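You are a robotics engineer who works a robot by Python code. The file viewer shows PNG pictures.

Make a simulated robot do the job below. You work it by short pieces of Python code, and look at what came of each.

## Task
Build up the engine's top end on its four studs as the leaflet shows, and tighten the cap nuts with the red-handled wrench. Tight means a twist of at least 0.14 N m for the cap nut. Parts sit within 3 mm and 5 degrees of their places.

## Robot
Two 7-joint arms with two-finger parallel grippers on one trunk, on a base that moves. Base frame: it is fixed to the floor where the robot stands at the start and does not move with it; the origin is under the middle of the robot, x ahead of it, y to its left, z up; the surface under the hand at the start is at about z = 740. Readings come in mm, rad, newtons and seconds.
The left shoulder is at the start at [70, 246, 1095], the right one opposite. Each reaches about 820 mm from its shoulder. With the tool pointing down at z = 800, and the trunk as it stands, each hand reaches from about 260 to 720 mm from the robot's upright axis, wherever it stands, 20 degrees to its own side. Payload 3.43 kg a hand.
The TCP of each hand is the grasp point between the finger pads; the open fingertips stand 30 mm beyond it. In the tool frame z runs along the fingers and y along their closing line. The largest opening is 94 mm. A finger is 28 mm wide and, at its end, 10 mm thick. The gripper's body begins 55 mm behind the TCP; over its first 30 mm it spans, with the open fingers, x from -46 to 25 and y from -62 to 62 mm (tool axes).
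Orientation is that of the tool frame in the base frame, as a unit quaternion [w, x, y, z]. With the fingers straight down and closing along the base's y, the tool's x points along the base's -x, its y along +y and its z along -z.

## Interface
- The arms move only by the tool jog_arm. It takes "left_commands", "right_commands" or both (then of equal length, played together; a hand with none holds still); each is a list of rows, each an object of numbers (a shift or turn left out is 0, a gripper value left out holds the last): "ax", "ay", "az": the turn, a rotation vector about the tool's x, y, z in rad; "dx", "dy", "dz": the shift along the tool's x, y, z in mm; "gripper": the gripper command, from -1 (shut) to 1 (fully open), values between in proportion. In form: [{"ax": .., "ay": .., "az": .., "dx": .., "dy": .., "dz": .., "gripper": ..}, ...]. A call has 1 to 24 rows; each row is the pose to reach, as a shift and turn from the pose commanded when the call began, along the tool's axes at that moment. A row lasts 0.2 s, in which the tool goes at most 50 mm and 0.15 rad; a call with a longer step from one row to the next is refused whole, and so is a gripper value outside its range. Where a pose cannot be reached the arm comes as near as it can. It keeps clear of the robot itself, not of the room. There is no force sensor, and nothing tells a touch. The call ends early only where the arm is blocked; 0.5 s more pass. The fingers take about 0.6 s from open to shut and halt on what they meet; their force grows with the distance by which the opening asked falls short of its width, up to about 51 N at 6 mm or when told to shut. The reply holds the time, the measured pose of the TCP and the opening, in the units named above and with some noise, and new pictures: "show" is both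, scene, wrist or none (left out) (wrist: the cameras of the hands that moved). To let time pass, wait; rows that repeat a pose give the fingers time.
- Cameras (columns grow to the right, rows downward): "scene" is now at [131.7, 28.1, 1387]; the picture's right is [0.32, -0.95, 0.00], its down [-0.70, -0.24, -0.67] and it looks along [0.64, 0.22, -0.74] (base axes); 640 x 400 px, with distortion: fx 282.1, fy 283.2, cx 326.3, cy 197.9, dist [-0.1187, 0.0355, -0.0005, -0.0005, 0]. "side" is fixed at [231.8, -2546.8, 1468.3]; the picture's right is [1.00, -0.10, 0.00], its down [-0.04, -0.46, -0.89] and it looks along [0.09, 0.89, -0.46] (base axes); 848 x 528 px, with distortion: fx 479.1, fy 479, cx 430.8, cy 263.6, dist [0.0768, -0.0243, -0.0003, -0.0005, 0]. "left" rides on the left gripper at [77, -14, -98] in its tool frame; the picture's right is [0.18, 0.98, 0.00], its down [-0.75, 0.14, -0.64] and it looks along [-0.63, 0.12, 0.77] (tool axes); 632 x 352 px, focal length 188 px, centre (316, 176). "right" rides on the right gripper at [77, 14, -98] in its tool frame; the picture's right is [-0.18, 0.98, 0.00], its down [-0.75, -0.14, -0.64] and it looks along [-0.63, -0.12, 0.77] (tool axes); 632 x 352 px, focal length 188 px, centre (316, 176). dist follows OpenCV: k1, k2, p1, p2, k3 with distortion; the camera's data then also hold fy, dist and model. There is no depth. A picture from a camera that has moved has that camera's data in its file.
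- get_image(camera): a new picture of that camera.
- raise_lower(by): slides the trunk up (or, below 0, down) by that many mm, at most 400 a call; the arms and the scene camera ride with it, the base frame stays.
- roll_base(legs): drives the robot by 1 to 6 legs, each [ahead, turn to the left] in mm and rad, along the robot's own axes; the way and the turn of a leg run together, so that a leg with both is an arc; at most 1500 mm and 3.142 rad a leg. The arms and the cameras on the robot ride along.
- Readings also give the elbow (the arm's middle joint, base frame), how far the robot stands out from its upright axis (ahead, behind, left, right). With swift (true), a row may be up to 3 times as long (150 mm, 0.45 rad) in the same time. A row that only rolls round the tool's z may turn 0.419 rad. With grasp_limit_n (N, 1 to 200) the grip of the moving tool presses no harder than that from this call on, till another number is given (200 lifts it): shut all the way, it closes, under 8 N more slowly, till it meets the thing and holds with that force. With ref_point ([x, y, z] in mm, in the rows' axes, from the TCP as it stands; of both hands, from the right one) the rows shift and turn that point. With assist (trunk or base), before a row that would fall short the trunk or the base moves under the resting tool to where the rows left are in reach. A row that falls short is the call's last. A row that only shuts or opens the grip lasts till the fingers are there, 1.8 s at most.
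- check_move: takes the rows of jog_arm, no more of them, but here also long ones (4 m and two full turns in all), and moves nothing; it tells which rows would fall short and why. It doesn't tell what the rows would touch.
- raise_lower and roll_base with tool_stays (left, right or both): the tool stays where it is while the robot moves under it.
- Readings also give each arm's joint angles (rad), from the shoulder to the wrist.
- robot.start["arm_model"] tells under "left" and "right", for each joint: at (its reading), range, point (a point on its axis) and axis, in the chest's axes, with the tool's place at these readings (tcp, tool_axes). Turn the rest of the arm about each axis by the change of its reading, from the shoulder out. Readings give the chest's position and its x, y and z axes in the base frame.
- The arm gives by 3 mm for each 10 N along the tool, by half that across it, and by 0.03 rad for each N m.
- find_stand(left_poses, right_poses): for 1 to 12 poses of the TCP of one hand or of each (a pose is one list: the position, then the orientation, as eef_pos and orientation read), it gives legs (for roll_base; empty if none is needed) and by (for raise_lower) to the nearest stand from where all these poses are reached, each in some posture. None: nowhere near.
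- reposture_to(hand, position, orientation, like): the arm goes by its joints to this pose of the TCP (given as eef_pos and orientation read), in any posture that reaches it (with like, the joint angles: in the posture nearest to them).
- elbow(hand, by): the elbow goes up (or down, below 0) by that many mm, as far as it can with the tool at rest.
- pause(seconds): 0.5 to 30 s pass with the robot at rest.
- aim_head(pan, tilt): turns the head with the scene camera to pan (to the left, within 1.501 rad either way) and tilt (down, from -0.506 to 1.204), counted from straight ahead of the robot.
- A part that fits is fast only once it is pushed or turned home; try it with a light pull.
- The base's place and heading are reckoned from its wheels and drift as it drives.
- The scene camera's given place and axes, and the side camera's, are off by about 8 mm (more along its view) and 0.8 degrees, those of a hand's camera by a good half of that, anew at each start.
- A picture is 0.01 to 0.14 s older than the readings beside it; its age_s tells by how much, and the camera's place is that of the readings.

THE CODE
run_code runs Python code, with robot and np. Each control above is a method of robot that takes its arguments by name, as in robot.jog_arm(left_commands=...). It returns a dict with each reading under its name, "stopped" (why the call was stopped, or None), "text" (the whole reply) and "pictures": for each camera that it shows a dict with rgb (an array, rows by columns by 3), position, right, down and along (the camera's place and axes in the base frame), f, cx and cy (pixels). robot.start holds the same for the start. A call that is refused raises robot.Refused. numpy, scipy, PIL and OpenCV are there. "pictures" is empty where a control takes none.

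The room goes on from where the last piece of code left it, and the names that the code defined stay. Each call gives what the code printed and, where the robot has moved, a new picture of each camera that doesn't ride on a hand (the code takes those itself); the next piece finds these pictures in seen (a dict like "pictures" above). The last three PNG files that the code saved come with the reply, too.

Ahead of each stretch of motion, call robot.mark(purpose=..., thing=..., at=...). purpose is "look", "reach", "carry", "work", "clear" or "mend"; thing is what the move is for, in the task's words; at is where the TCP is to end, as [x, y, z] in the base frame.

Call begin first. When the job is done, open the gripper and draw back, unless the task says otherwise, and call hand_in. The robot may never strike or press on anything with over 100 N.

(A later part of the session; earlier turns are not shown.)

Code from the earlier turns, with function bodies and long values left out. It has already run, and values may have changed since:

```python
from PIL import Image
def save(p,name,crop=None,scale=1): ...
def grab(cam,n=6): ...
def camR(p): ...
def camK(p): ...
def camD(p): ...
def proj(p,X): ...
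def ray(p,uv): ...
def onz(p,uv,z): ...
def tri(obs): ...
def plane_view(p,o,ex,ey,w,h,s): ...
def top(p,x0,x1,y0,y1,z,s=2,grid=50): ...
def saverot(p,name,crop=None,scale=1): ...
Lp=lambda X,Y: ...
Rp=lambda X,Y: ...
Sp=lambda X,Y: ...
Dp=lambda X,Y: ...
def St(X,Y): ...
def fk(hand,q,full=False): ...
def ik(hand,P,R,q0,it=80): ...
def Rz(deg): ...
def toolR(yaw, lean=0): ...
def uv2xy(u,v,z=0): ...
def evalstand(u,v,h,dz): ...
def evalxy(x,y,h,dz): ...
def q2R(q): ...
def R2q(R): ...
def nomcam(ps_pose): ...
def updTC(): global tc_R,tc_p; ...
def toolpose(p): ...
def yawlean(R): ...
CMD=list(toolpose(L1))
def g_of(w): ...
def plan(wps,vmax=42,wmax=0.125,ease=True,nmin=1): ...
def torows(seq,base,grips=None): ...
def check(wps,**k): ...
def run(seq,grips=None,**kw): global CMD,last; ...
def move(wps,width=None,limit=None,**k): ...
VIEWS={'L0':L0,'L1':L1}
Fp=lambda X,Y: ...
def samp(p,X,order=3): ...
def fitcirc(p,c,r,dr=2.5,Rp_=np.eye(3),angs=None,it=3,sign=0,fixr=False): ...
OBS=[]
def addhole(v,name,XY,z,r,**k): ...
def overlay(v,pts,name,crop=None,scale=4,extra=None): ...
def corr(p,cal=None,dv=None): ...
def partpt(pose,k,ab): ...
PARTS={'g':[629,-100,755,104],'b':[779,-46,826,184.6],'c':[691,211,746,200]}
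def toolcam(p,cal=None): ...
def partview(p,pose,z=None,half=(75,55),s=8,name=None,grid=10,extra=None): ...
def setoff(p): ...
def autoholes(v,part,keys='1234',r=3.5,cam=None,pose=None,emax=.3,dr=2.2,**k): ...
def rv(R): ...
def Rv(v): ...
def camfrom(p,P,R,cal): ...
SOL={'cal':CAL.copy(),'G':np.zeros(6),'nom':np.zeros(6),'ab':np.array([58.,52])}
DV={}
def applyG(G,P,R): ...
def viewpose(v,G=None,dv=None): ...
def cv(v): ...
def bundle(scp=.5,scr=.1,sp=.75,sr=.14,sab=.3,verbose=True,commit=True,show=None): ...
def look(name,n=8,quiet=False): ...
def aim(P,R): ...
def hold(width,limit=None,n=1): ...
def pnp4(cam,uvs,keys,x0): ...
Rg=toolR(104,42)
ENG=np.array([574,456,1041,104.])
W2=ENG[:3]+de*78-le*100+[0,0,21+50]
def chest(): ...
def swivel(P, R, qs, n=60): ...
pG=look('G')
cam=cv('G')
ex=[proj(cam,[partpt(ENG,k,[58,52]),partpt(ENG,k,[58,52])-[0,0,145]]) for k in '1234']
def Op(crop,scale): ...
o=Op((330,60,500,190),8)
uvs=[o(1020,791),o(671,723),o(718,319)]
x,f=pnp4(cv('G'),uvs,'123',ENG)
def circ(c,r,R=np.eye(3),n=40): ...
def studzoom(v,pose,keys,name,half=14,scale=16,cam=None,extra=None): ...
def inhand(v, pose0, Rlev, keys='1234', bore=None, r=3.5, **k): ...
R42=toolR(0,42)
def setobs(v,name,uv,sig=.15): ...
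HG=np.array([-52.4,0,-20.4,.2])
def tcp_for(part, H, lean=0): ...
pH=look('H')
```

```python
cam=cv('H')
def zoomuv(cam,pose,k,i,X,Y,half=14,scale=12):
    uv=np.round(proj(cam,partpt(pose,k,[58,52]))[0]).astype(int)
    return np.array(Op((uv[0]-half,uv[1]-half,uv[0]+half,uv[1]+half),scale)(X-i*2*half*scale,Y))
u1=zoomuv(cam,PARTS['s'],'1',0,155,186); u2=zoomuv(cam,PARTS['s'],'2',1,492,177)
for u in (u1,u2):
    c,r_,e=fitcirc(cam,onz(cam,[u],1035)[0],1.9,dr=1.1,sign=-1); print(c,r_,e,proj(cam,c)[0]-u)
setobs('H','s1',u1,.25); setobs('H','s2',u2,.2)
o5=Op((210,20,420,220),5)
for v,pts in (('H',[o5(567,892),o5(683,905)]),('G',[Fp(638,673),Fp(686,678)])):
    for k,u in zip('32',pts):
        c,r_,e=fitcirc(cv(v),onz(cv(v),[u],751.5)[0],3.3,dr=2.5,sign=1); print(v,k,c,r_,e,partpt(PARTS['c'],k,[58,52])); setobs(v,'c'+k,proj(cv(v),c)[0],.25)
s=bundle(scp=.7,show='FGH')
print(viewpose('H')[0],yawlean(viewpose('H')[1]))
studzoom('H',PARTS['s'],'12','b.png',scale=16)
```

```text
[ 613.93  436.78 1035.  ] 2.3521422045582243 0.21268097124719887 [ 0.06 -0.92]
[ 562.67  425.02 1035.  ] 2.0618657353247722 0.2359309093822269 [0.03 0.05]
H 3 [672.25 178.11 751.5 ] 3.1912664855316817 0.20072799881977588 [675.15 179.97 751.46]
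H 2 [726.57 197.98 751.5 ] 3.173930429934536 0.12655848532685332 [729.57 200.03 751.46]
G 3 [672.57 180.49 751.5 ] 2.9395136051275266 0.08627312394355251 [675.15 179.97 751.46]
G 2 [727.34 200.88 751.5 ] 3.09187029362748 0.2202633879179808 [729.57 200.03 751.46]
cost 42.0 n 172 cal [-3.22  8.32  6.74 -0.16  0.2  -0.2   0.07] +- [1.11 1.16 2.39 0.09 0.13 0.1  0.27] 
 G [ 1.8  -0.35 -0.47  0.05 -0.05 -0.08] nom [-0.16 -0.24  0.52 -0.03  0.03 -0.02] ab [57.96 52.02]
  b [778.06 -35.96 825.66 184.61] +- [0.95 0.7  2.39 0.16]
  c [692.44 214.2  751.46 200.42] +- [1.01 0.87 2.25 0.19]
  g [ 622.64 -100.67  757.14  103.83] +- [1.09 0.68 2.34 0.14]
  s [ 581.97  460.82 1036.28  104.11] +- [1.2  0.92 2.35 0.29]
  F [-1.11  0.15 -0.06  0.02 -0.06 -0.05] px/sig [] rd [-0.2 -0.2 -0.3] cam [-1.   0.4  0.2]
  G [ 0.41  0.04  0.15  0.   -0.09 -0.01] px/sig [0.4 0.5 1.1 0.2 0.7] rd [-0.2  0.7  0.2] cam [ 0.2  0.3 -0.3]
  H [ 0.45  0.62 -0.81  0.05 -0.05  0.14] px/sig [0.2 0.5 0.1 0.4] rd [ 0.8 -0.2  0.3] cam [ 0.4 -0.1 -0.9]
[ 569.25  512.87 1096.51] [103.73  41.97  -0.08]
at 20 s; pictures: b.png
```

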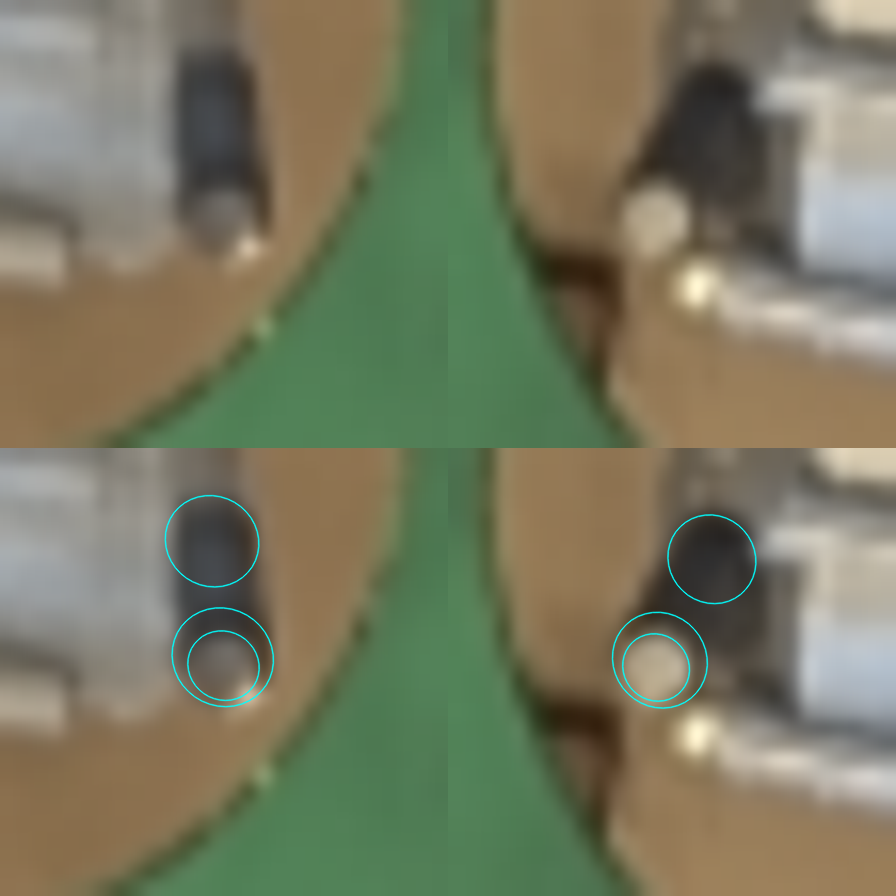

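```python
HG=(inhand('E',HG,R42,bore=28.4)+inhand('H',HG,R42,bore=28.4))/2; print(HG)
def aimv(v,P,R):
    d=DV.get(v,np.zeros(6)); return aim(np.array(P)-d[:3],Rv(d[3:]).T@R)
move([aimv('H',*tcp_for(PARTS['s']+[0,0,4.5,0],HG,42))],vmax=12)
pI=look('I')
saverot(pI,'a.png',(210,20,420,220),5)
studzoom('I',PARTS['s'],'1234','b.png',half=10,scale=17)
```

```text
1 [-81.86 -26.08 -20.  ] r 3.58 e 0.22
   2 [-82.24  25.73 -20.  ] r 3.50 e 0.37
   3 [-24.1   26.16 -20.  ] r 3.45 e 0.08
   4 [-23.74 -25.73 -20.  ] r 3.44 e 0.08
   b [-52.97   0.06 -20.  ] r 28.32 e 0.11
E in hand [-52.98   0.03 -20.     0.4 ] res [-0.13  0.06  0.11  0.13  0.1  -0.07 -0.04 -0.09 -0.03 -0.02]
   1 [-81.75 -25.76 -20.7 ] r 2.96 e 0.43
   2 [-82.48  24.98 -20.7 ] r 2.94 e 0.55
   3 [-23.61  26.26 -20.7 ] r 3.36 e 0.25
   4 [-23.73 -25.79 -20.7 ] r 3.73 e 0.13
   b [-52.36   0.06 -20.7 ] r 28.16 e 0.22
H in hand [-52.6    0.2  -20.68  -0.08] res [-0.02  0.14 -0.12  0.04 -0.09  0.11  0.23 -0.29]
[-52.79   0.12 -20.34   0.16]
I t 21.1 TCP [ 568.79  509.57 1059.03] yaw/lean/roll [103.76  42.05  -0.11] | meas-cmd [ 2.03 -2.27 -3.12] [ 0.08 -0.22 -0.13] | read-cam [0.11 1.43 3.27] w 72.9
   q [1.855, 2.274, 1.602, 1.532, 1.194, 2.438, -2.515] elbow [259.6, 463.0, 1128.2] chest [201.6, -29.6, 1173.6] base [202.7, -30.2, -0.3]
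at 21 s; pictures: scene, side, a.png, b.png
```

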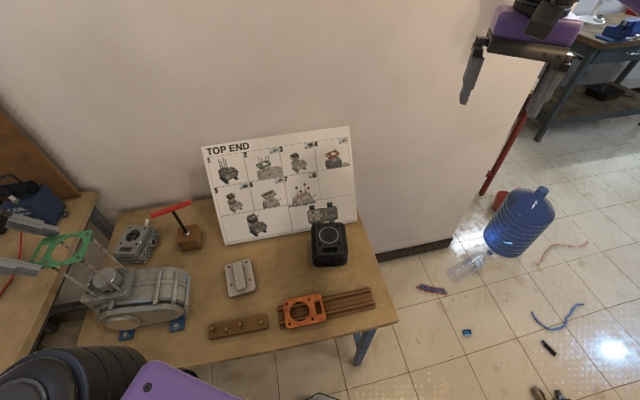

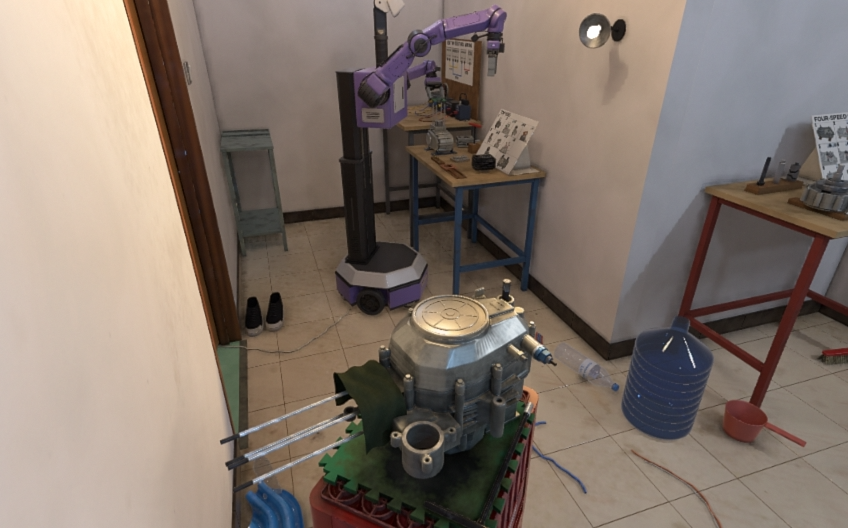

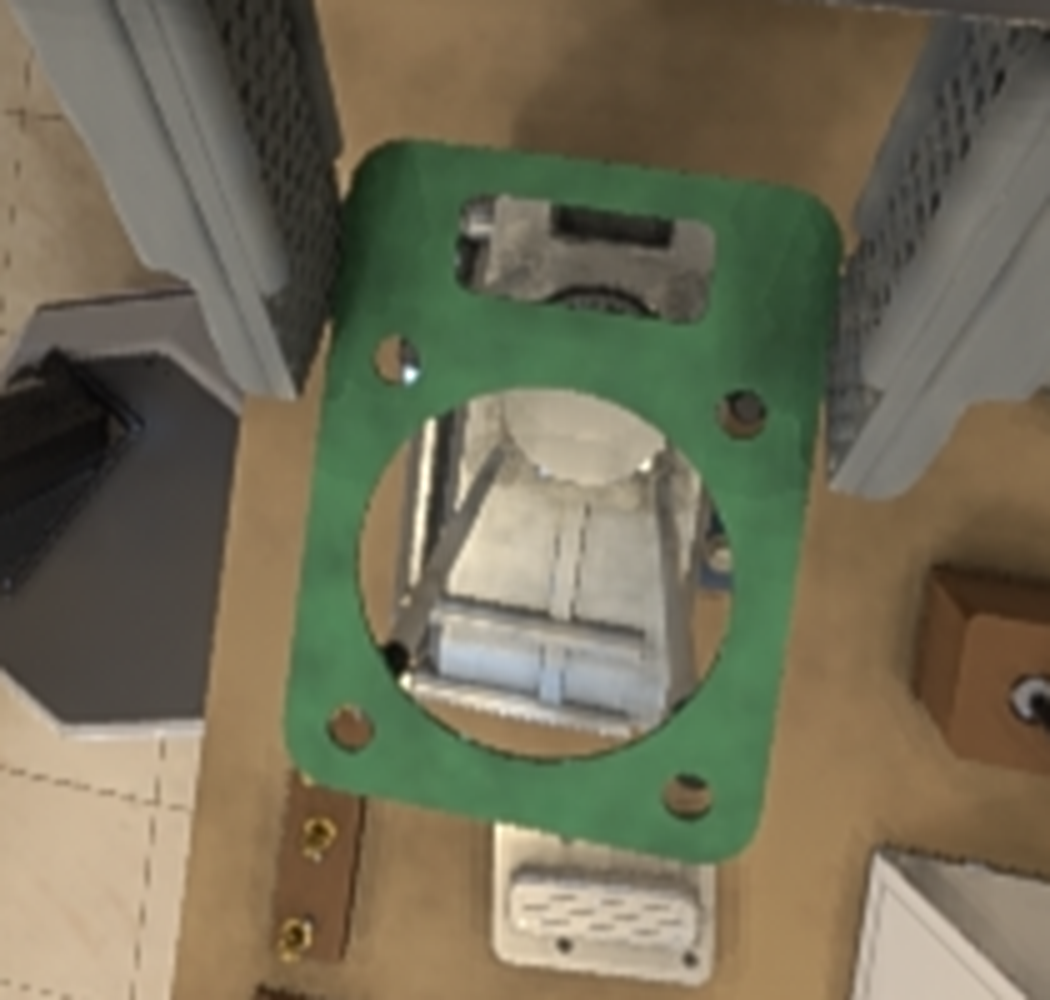

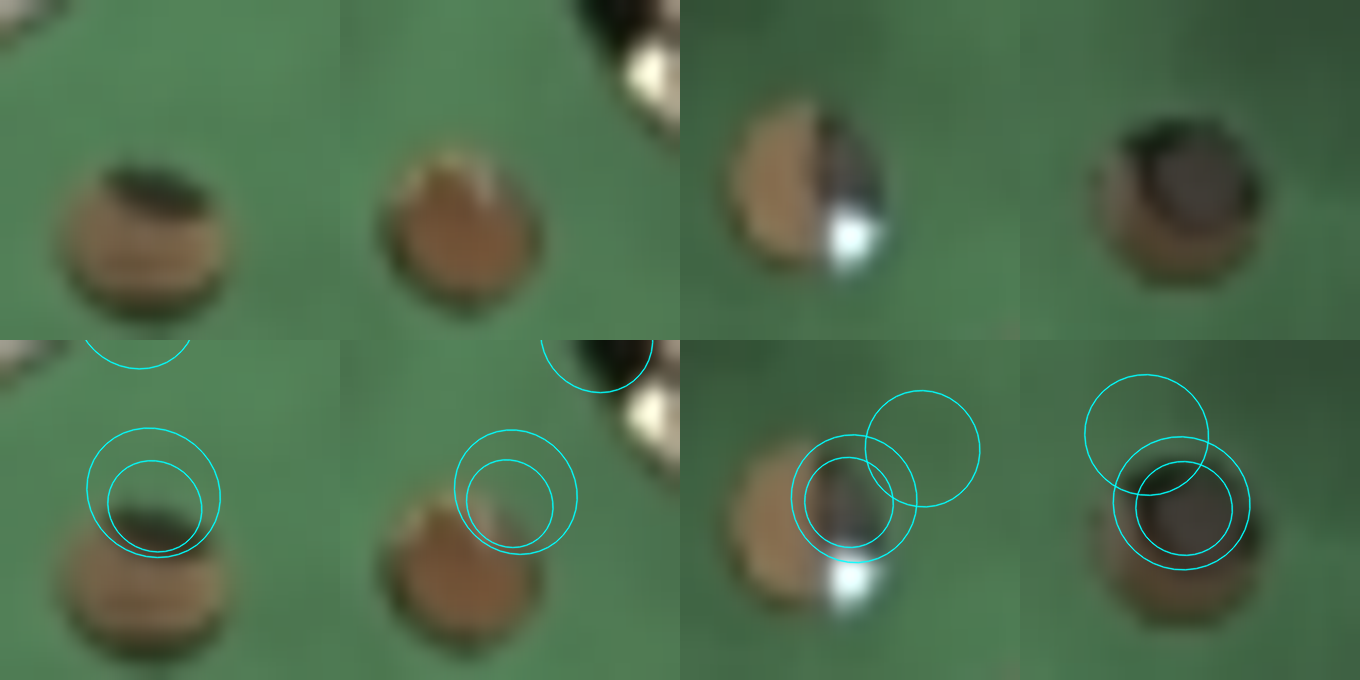

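```python
de=Rz(PARTS['s'][3])[:,0]; le=Rz(PARTS['s'][3])[:,1]
tg=PARTS['s']+np.r_[-.6*le-.2*de,-.3]
w1=aimv('H',*tcp_for(tg+[0,0,3.5,0],HG,42)); w2=aimv('H',*tcp_for(tg+[0,0,-14,0],HG,42))
run([w1]+[(w1[0]+(w2[0]-w1[0])*f,w2[1]) for f in (.15,.35,.65,1)])
pJ=look('J')
saverot(pJ,'a.png',(210,20,420,220),5)
studzoom('J',tg,'1234','b.png',half=16,scale=11)
```

```text
J t 22.5 TCP [ 569.87  511.13 1041.4 ] yaw/lean/roll [103.9   42.04  -0.23] | meas-cmd [ 2.23 -0.71 -2.25] [ 0.12 -0.33  0.31] | read-cam [-0.37  0.17  1.1 ] w 72.9
   q [1.888, 2.288, 1.548, 1.538, 1.197, 2.395, -2.508] elbow [258.4, 459.6, 1120.9] chest [201.6, -29.9, 1174.3] base [202.7, -30.2, -0.3]
at 22 s; pictures: scene, side, a.png, b.png
```

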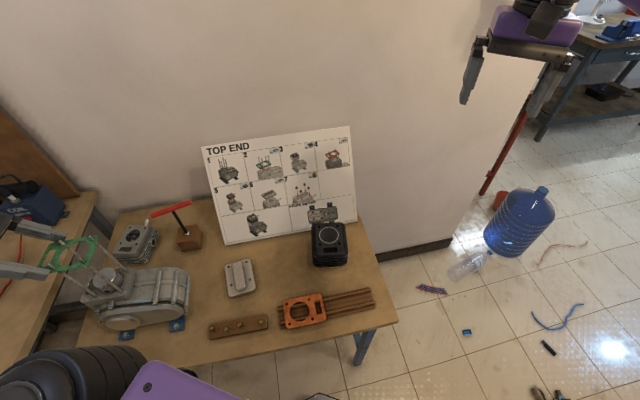

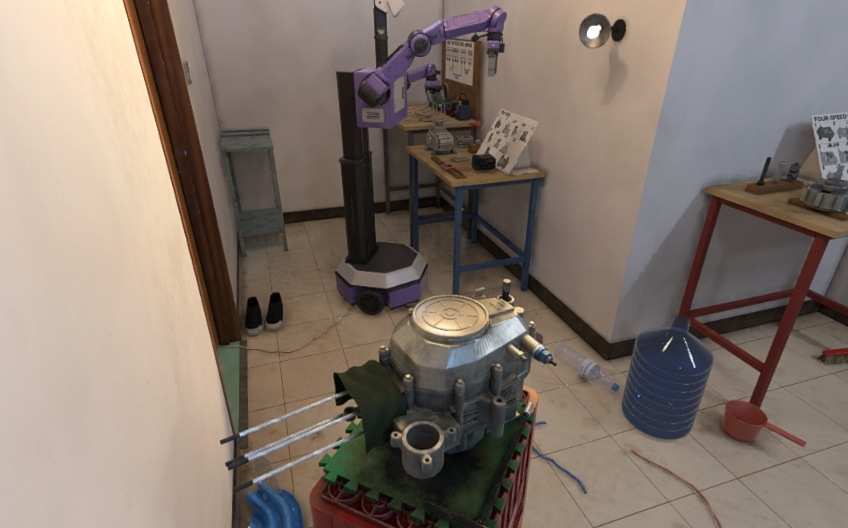

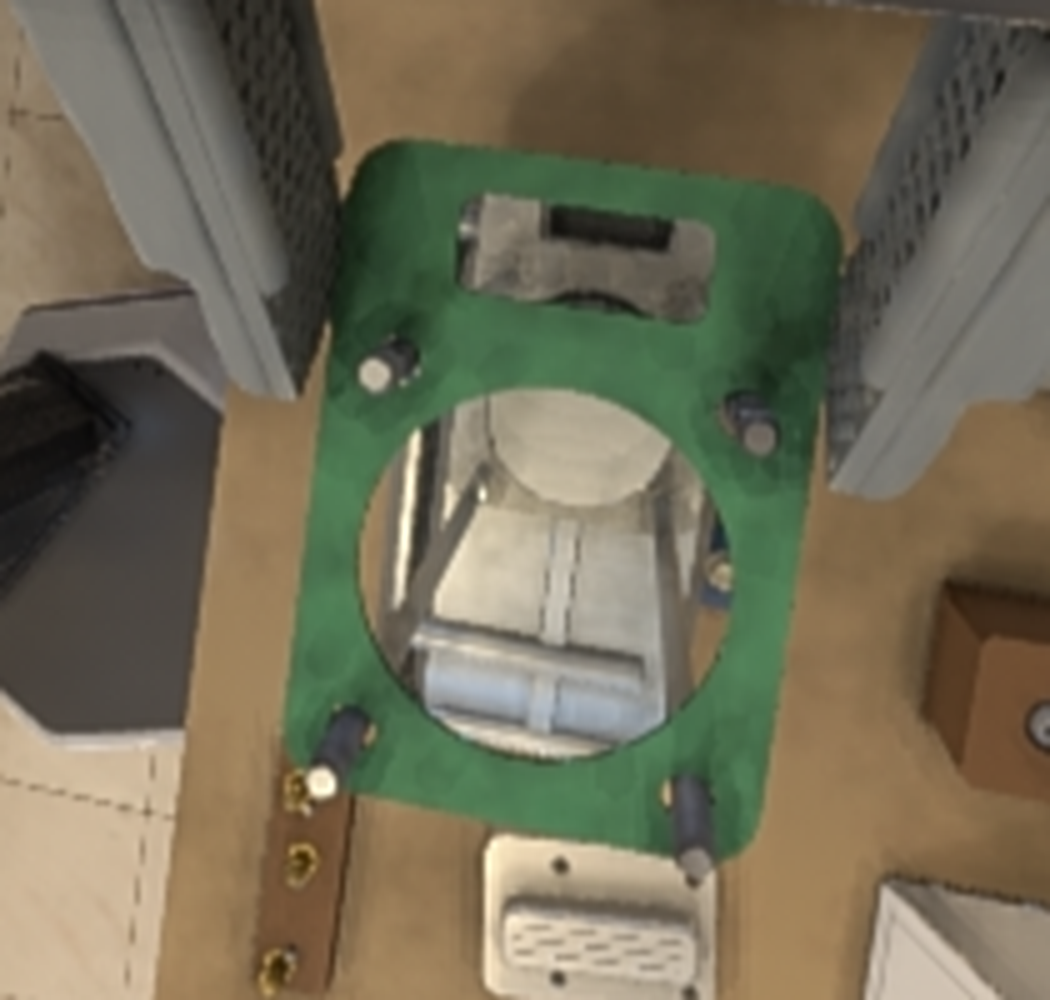

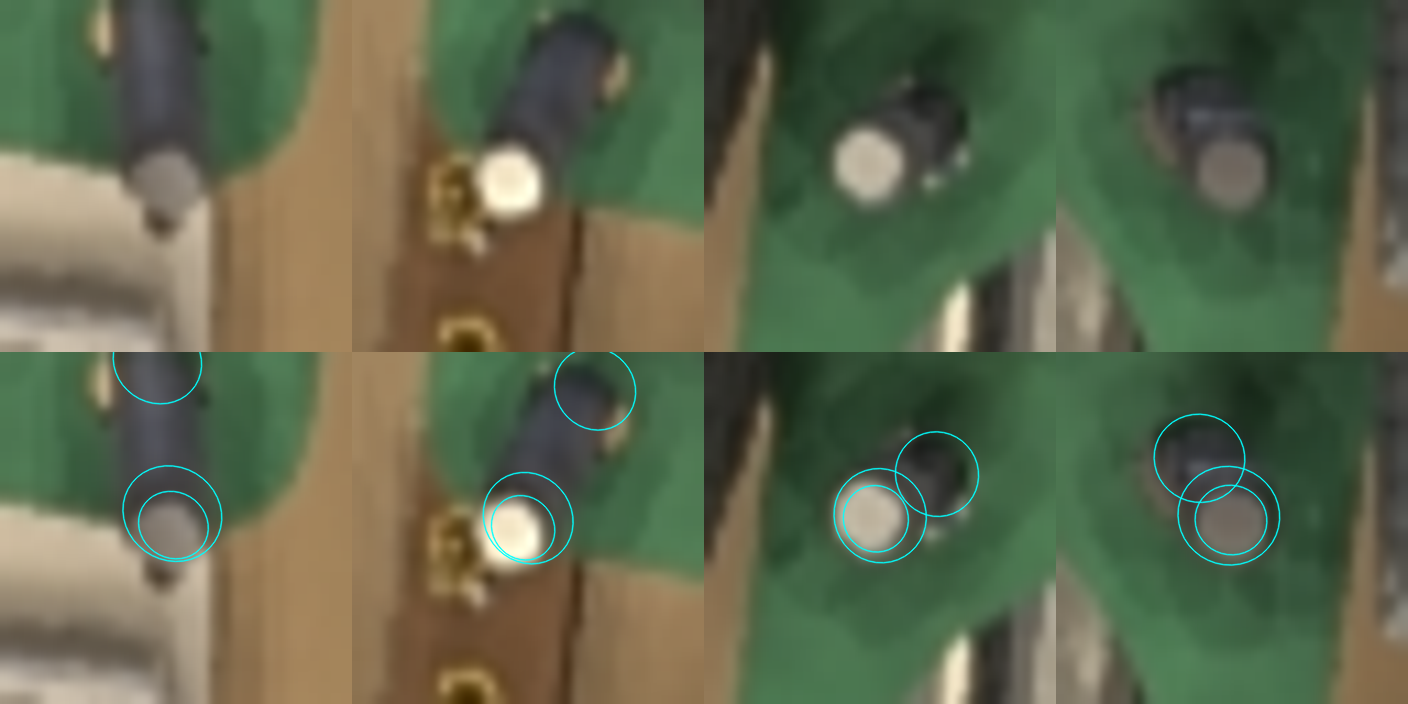

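```python
cam=cv('J')
for i,(k,X,Y) in enumerate([('1',166,183),('2',510,183),('3',868,164),('4',1230,172)]):
    u=zoomuv(cam,tg,k,i,X,Y,16,11); c,r_,e=fitcirc(cam,onz(cam,[u],1036.3)[0],2.1,dr=.9,sign=-1); u2=proj(cam,c)[0]; print(k,c,r_,e,u2-u); setobs('J','s'+k,u2 if k!='1' else u,.12 if k!='1' else .25)
for k,u in zip('43',[o5(560,864),o5(559,978)]):
    c,r_,e=fitcirc(cam,onz(cam,[u],751.5)[0],3.3,dr=2.5,sign=1); setobs('J','c'+k,proj(cam,c)[0],.25)
s=bundle(scp=.7,show='GHJ')
tg=PARTS['s'].copy()
move([aimv('J',*tcp_for(tg+[0,0,-120,0],HG,42))],vmax=13)
pK=look('K')
saverot(pK,'a.png',(160,0,470,220),4.4)
```

```text
1 [ 614.8   437.98 1036.3 ] 2.0940830230791674 0.3569700803438332 [-0.2 -0.2]
2 [ 563.6   425.63 1036.3 ] 2.103152233065025 0.0788782534201182 [0.11 0.11]
3 [ 549.93  482.67 1036.3 ] 2.1581174315601106 0.06193632090426605 [ 0.02 -0.02]
4 [ 601.1   494.89 1036.3 ] 2.034001158025163 0.08340031508705627 [-0.16 -0.06]
cost 55.2 n 208 cal [-3.38  8.26  7.01 -0.18  0.21 -0.21  0.1 ] +- [1.08 1.1  2.35 0.09 0.11 0.09 0.27] 
 G [ 1.79 -0.45 -0.54  0.05 -0.09 -0.06] nom [-0.28 -0.14  0.77 -0.03  0.04 -0.02] ab [57.94 52.  ]
  b [778.18 -36.04 825.54 184.63] +- [0.93 0.69 2.35 0.14]
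  c [692.57 214.   751.44 200.42] +- [0.98 0.83 2.24 0.18]
  g [ 622.86 -100.75  757.    103.83] +- [1.06 0.65 2.32 0.13]
  s [ 582.31  460.9  1036.43  103.77] +- [1.15 0.82 2.28 0.13]
  G [ 0.59  0.09  0.33 -0.   -0.07 -0.04] px/sig [1.1 0.4 0.7 0.1 0.7] rd [-0.1  0.7  0. ] cam [ 0.3  0.4 -0.2]
  H [ 0.75  0.73 -0.6   0.04 -0.03  0.11] px/sig [1.  1.1 0.1 0.3] rd [ 0.7 -0.2  0.2] cam [ 0.4  0.  -0.7]
  J [-0.14  0.08 -0.78  0.07 -0.13  0.29] px/sig [0.5 0.1 0.4 0.6 0.5 0.4] rd [ 0.  -0.1 -0. ] cam [-0.1 -0.  -0.4]
K t 24.8 TCP [569.94 511.68 937.72] yaw/lean/roll [103.53  42.07   0.23] | meas-cmd [ 1.92 -0.87 -0.18] [-0.   -0.02  0.16] | read-cam [-1.04  1.52  1.18] w 72.9
   q [2.032, 2.325, 1.258, 1.475, 1.206, 2.185, -2.531] elbow [259.5, 452.6, 1090.1] chest [201.3, -30.2, 1174.3] base [202.7, -30.2, -0.3]
at 25 s; pictures: scene, side, a.png
```

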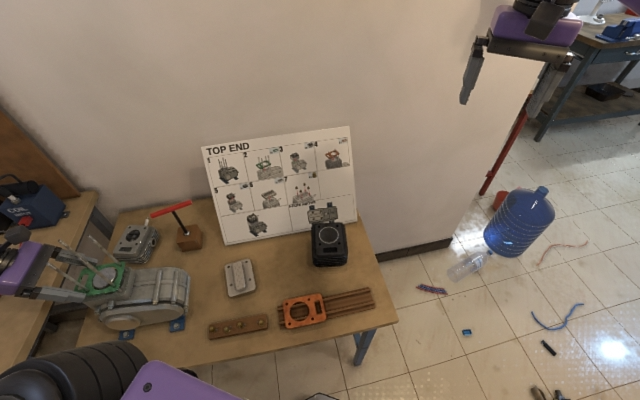

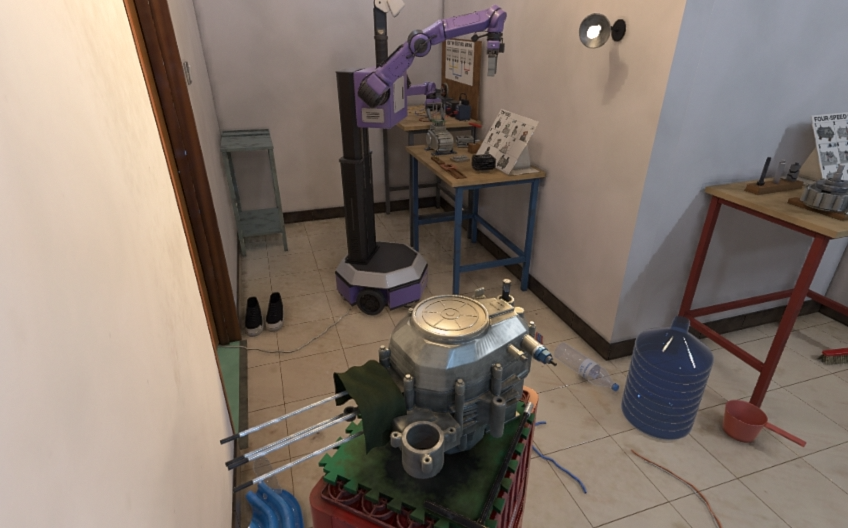

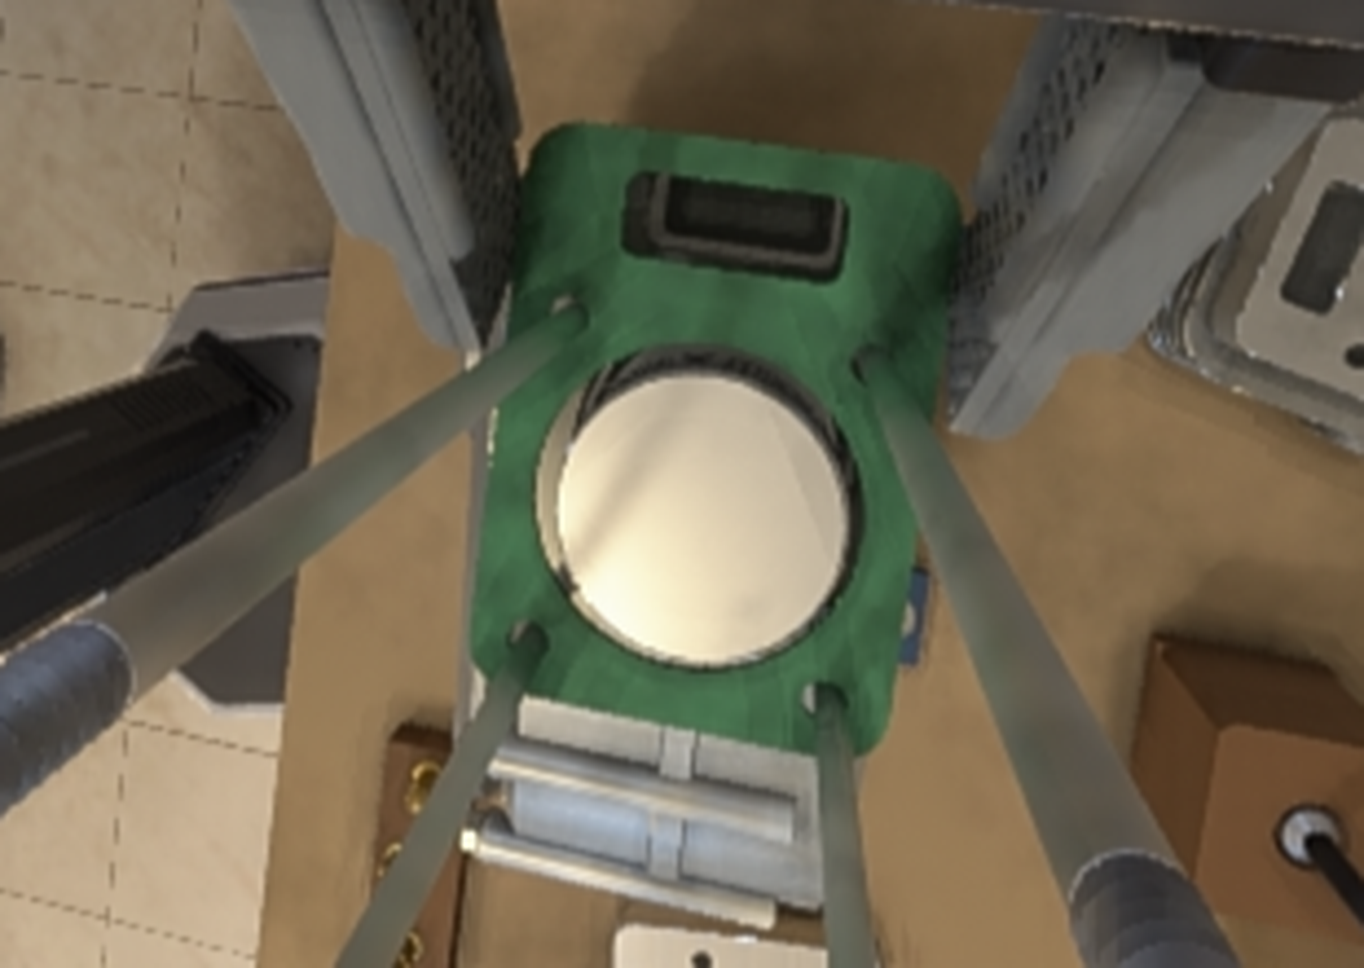

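```python
P=CMD[0].copy(); R=CMD[1].copy()
seq=[(P+[0,0,-6],R),(P+[0,0,-11],R),(P+[0,0,-14],R),(P+[0,0,-14],R)]
run(seq)
robot.mark(purpose='clear',thing='green base gasket',at=(P+[0,0,-14]-R[:,2]*45).tolist())
P=CMD[0].copy()
run([(P,R),(P-R[:,2]*12,R),(P-R[:,2]*32,R),(P-R[:,2]*45,R)],[g_of(90)]*4)
pL=look('L')
saverot(pL,'a.png',(160,0,470,220),4.4)
```

```text
L t 27.3 TCP [561.51 540.43 955.99] yaw/lean/roll [103.55  42.02   0.14] | meas-cmd [ 0.31 -1.48 -1.31] [ 0.07 -0.09  0.18] | read-cam [-0.11  1.77  1.51] w 90.3
   q [1.95, 2.271, 1.325, 1.367, 1.216, 2.255, -2.635] elbow [269.6, 458.7, 1108.2] chest [201.3, -30.3, 1174.3] base [202.7, -30.2, -0.3]
at 27 s; pictures: scene, side, a.png
```

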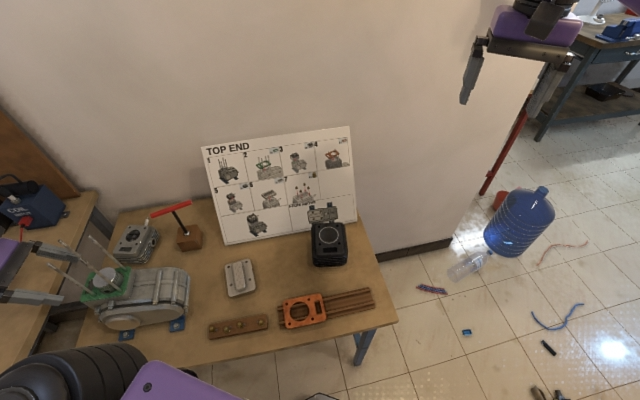

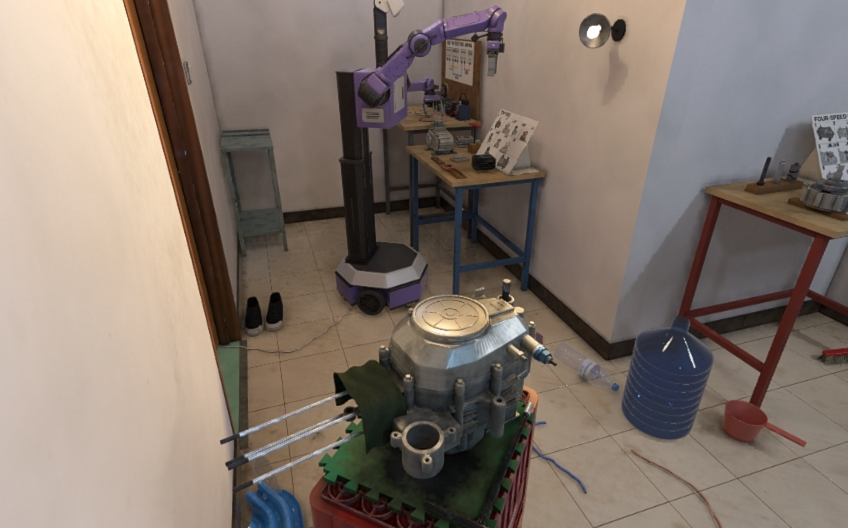

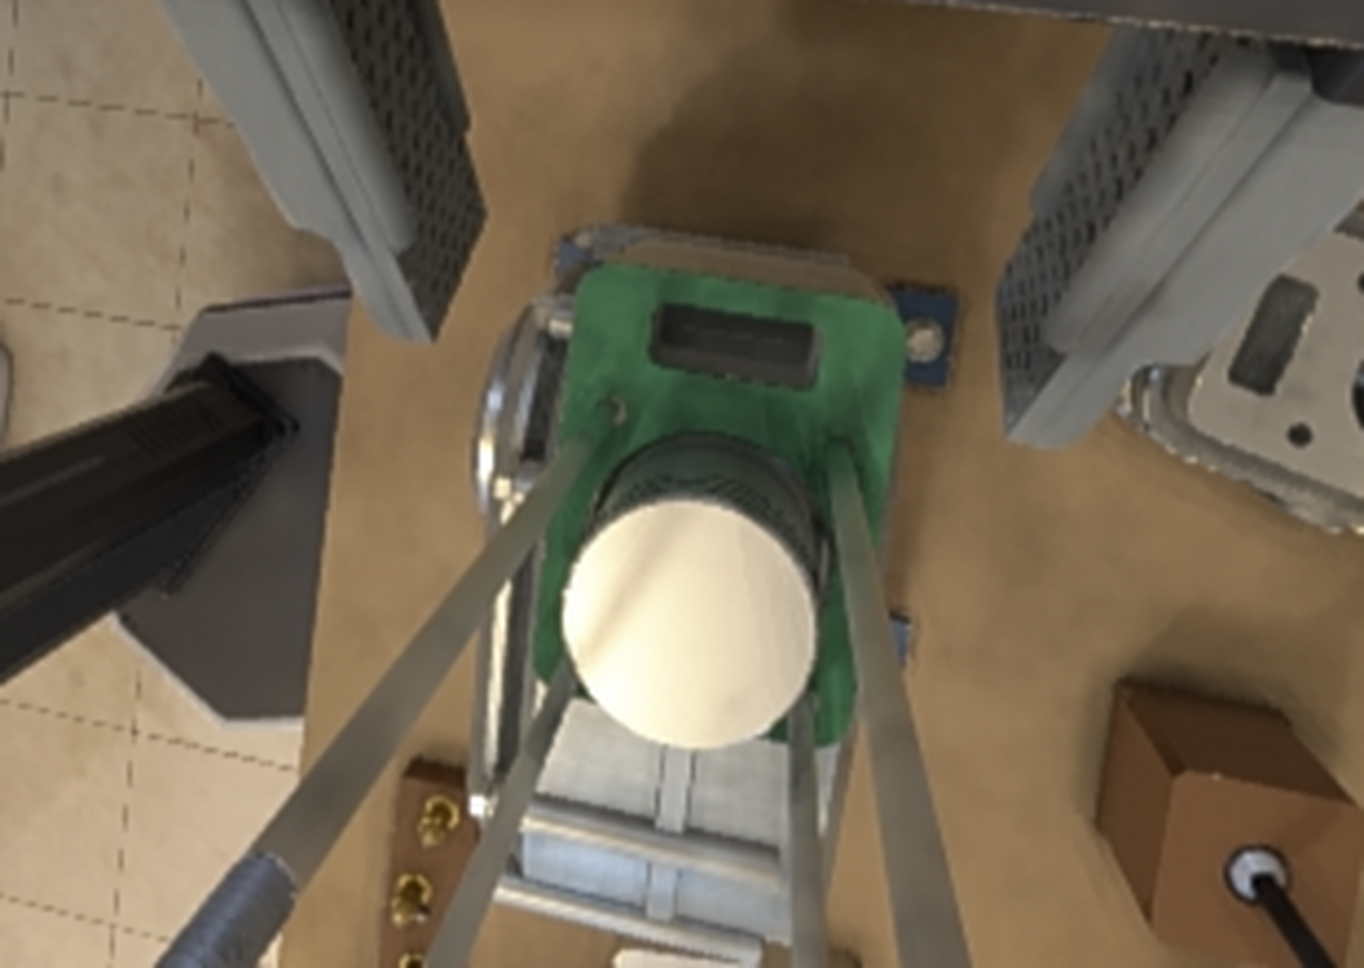

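```python
def rrect(pose,s0,s1,w,r,dz=0,n=8):
    pts=[]
    for (cs,cl,a0) in [(s1-r,w-r,0),(s0+r,w-r,90),(s0+r,-w+r,180),(s1-r,-w+r,270)]:
        for a in np.radians(np.linspace(a0,a0+90,n)): pts.append([cs+r*np.cos(a),cl+r*np.sin(a),dz])
    pts.append(pts[0]); return np.array(pose[:3])+np.array(pts)@Rz(pose[3]).T
def bright(p,g=.55):
    q=dict(p); q['rgb']=(255*(p['rgb']/255.)**g*1.3).clip(0,255).astype(np.uint8); return q
b=PARTS['b']
def bex(v): 
    cam=cv(v); return [proj(cam,rrect(b,-39,63,37,10)),proj(cam,rrect(b,-48,72,46,16,-6))]
overlay(bright(VIEWS['C']),[],'a.png',(0,0,220,210),5,bex('C'))
overlay(bright(VIEWS['A']),[],'b.png',(170,0,300,130),8,bex('A'))
partview(cv('L'),PARTS['s'],z=893.5,name='c.png');
```

```text
at 27 s; pictures: a.png, b.png, c.png
```

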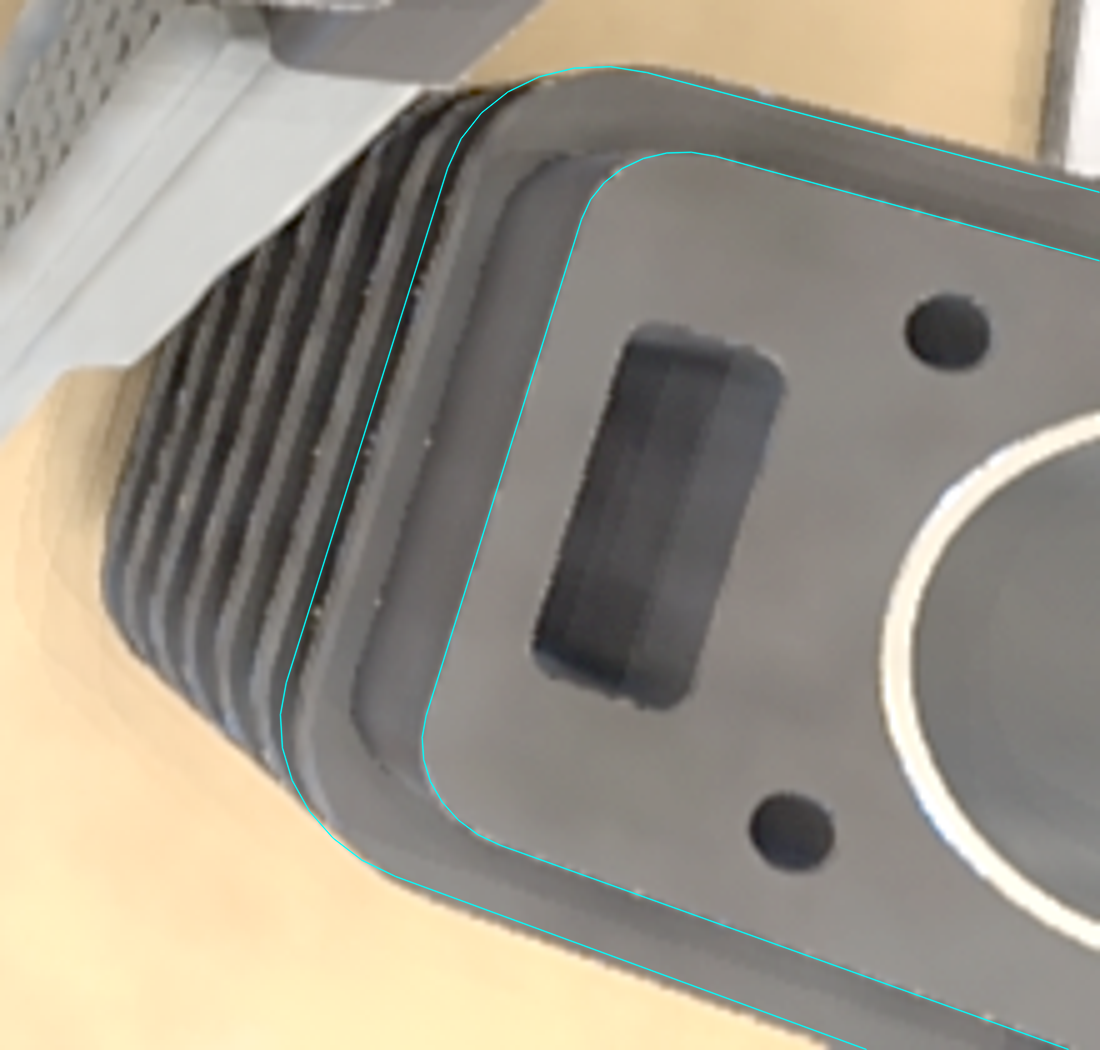

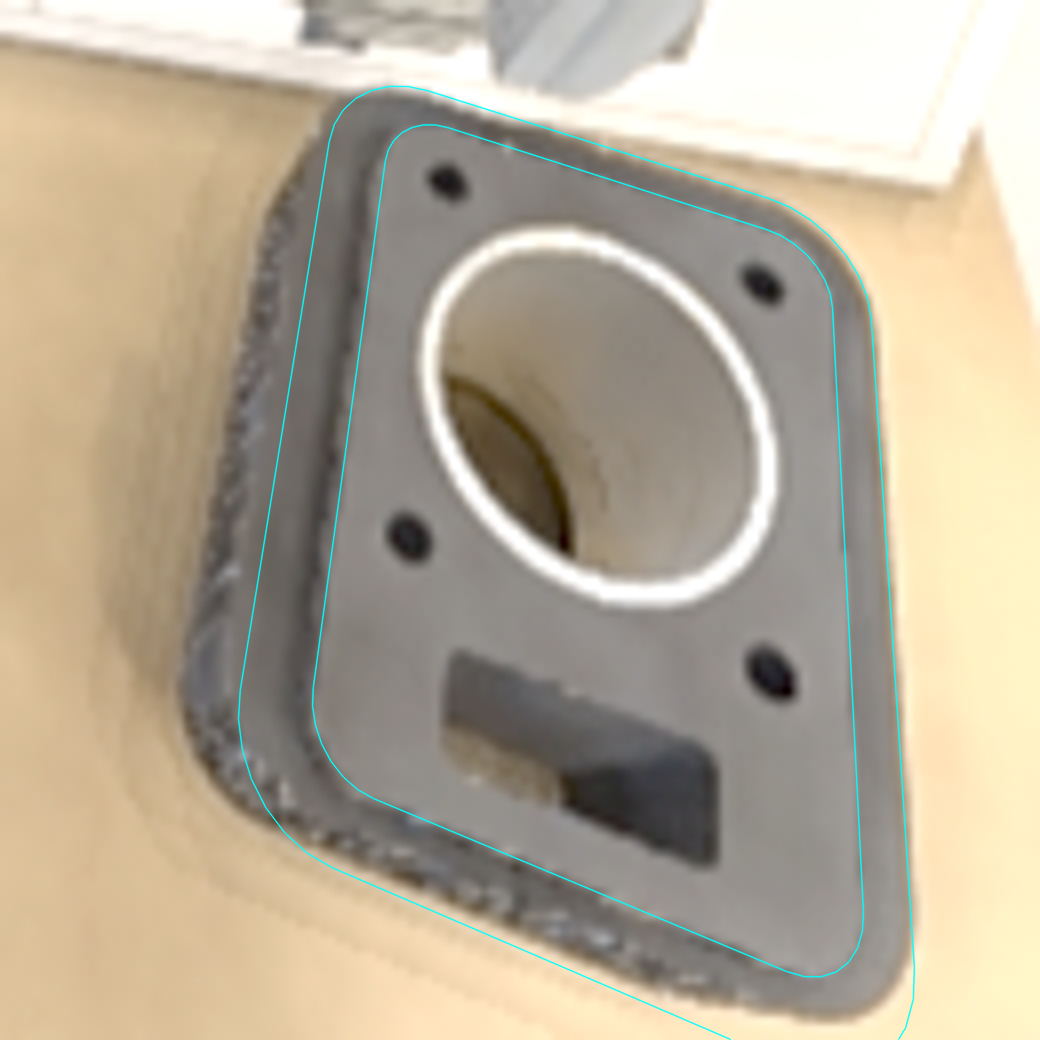

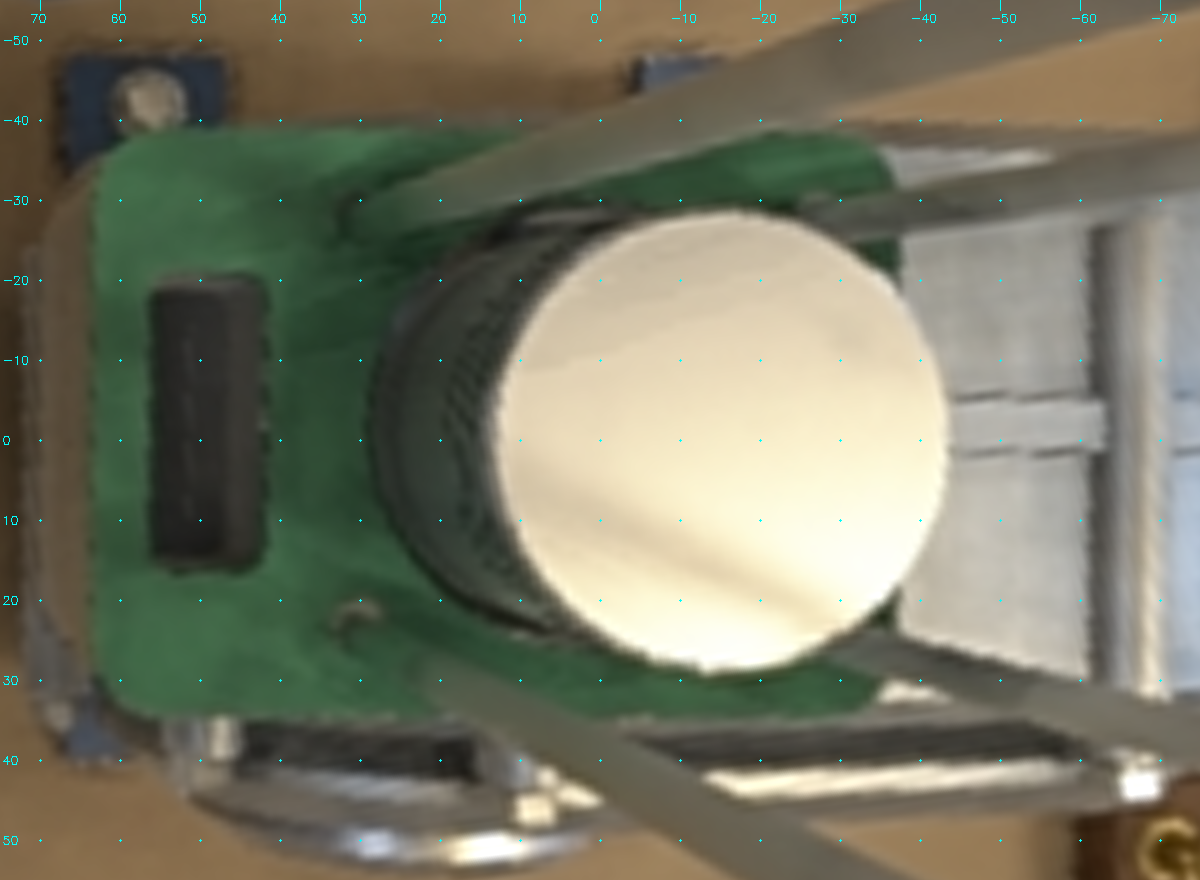

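```python
def bex(v): 
    cam=cv(v); return [proj(cam,rrect(b,-39,63,37,10,-12)),proj(cam,rrect(b,-48,68,49,14,-12))]
overlay(bright(VIEWS['C']),[],'a.png',(0,0,220,210),5,bex('C'))
overlay(bright(VIEWS['A']),[],'b.png',(170,0,300,130),8,bex('A'))
db=Rz(b[3])[:,0]
Pb=np.array(b[:3])+db*12+[0,0,21]; yb=b[3]-180
S=PARTS['s']
P=CMD[0]
wp=[(P+[0,0,110],CMD[1]),([610,480,1125],toolR(85,28)),([690,220,1040],toolR(35,6)),(Pb+[-10,15,65],toolR(yb,0))]
print(check(wp))
print(check(wp+[(Pb,toolR(yb))]))
Pt=S[:3]+de*12+[0,0,21+90]
for W,R in ((Pb,toolR(yb)),(Pt,toolR(S[3]-180)),(Pt-[0,0,160],toolR(S[3]-180))):
    for seed in ([1.5,1.5,1.2,2,1,1.5,-2.5],[1.5,1.5,1.2,2,-1,-1.5,0]):
        o=swivel(W,R,seed); print(W)
        for a in o[::3]: print('   ',a[0],a[1],'%.2f'%a[2])
```

```text
every row is in reach
every row is in reach
[766.22 -37.01 846.54]
    [ 2.1  -0.13  0.11  1.5   2.91  0.7  -2.73] [ 578.42   67.25 1294.76] -0.05
    [ 2.03  0.16  0.41  1.5   2.23  0.82 -2.36] [ 609.1   137.46 1276.7 ] 0.56
    [ 1.82  0.45  0.8   1.49  1.6   1.12 -2.21] [ 627.08  206.54 1221.26] 0.79
    [ 1.48  0.62  1.31  1.49  1.09  1.48 -2.29] [ 623.15  247.42 1143.47] 0.71
    [ 1.1   0.62  1.83  1.49  0.62  1.83 -2.5 ] [ 601.64  254.29 1066.04] 0.50
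    [ 0.79  0.47  2.28  1.49  0.1   2.17 -2.82] [567.87 231.36 998.56] 0.19
[766.22 -37.01 846.54]
    [ 2.11 -0.36 -0.11  1.49  0.66 -0.75  0.46] [ 549.53   16.12 1287.56] 0.04
    [ 2.1  -0.07  0.17  1.49 -0.02 -0.71  0.88] [ 585.97   82.49 1293.45] 0.33
    [ 1.99  0.24  0.5   1.49 -0.62 -0.88  1.31] [ 615.53  156.41 1266.  ] 0.64
    [ 1.71  0.52  0.97  1.49 -1.04 -1.25  1.61] [ 628.16  224.97 1194.9 ] 0.93
    [ 1.29  0.64  1.57  1.49 -1.29 -1.66  1.76] [ 614.32  254.7  1104.42] 1.00
    [ 0.85  0.52  2.18  1.49 -1.49 -2.08  1.83] [ 577.32  239.76 1014.18] 0.39
[ 579.38  472.54 1147.43]
    [ 1.25  2.29  2.17  1.92  1.05  2.3  -5.28] [ 257.36  454.38 1243.99] -2.28
[ 579.38  472.54 1147.43]
    [ 1.63  2.16  2.02  1.92 -0.16 -2.82  0.01] [ 283.1   469.61 1179.46] 0.05
    [ 1.23  2.3   2.18  1.92 -0.4  -2.28 -0.48] [ 256.25  452.88 1248.34] 0.26
    [ 0.76  2.57  2.23  1.92 -0.36 -1.76 -0.95] [ 253.12  395.23 1354.82] -0.01
[579.38 472.54 987.43]
    [ 1.38  2.32  1.66  2.06  1.12  1.76 -4.98] [ 245.57  457.06 1210.4 ] -1.97
[579.38 472.54 987.43]
    [ 2.34  2.39  1.28  2.06 -0.71 -2.81 -0.13] [ 278.46  431.75 1034.16] 0.06
    [ 1.89  2.32  1.45  2.06 -0.93 -2.22 -0.51] [ 250.06  454.41 1114.52] 0.24
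    [ 1.28  2.33  1.7   2.06 -0.92 -1.68 -0.78] [ 248.05  454.85 1228.8 ] 0.24
    [ 0.66  2.44  1.92  2.06 -0.75 -1.2  -1.1 ] [ 290.6   418.42 1339.92] 0.13
    [ 0.16  2.61  2.    2.06 -0.34 -0.86 -1.55] [ 366.43  354.88 1408.8 ] -0.04
at 27 s; pictures: scene, side, a.png, b.png
```

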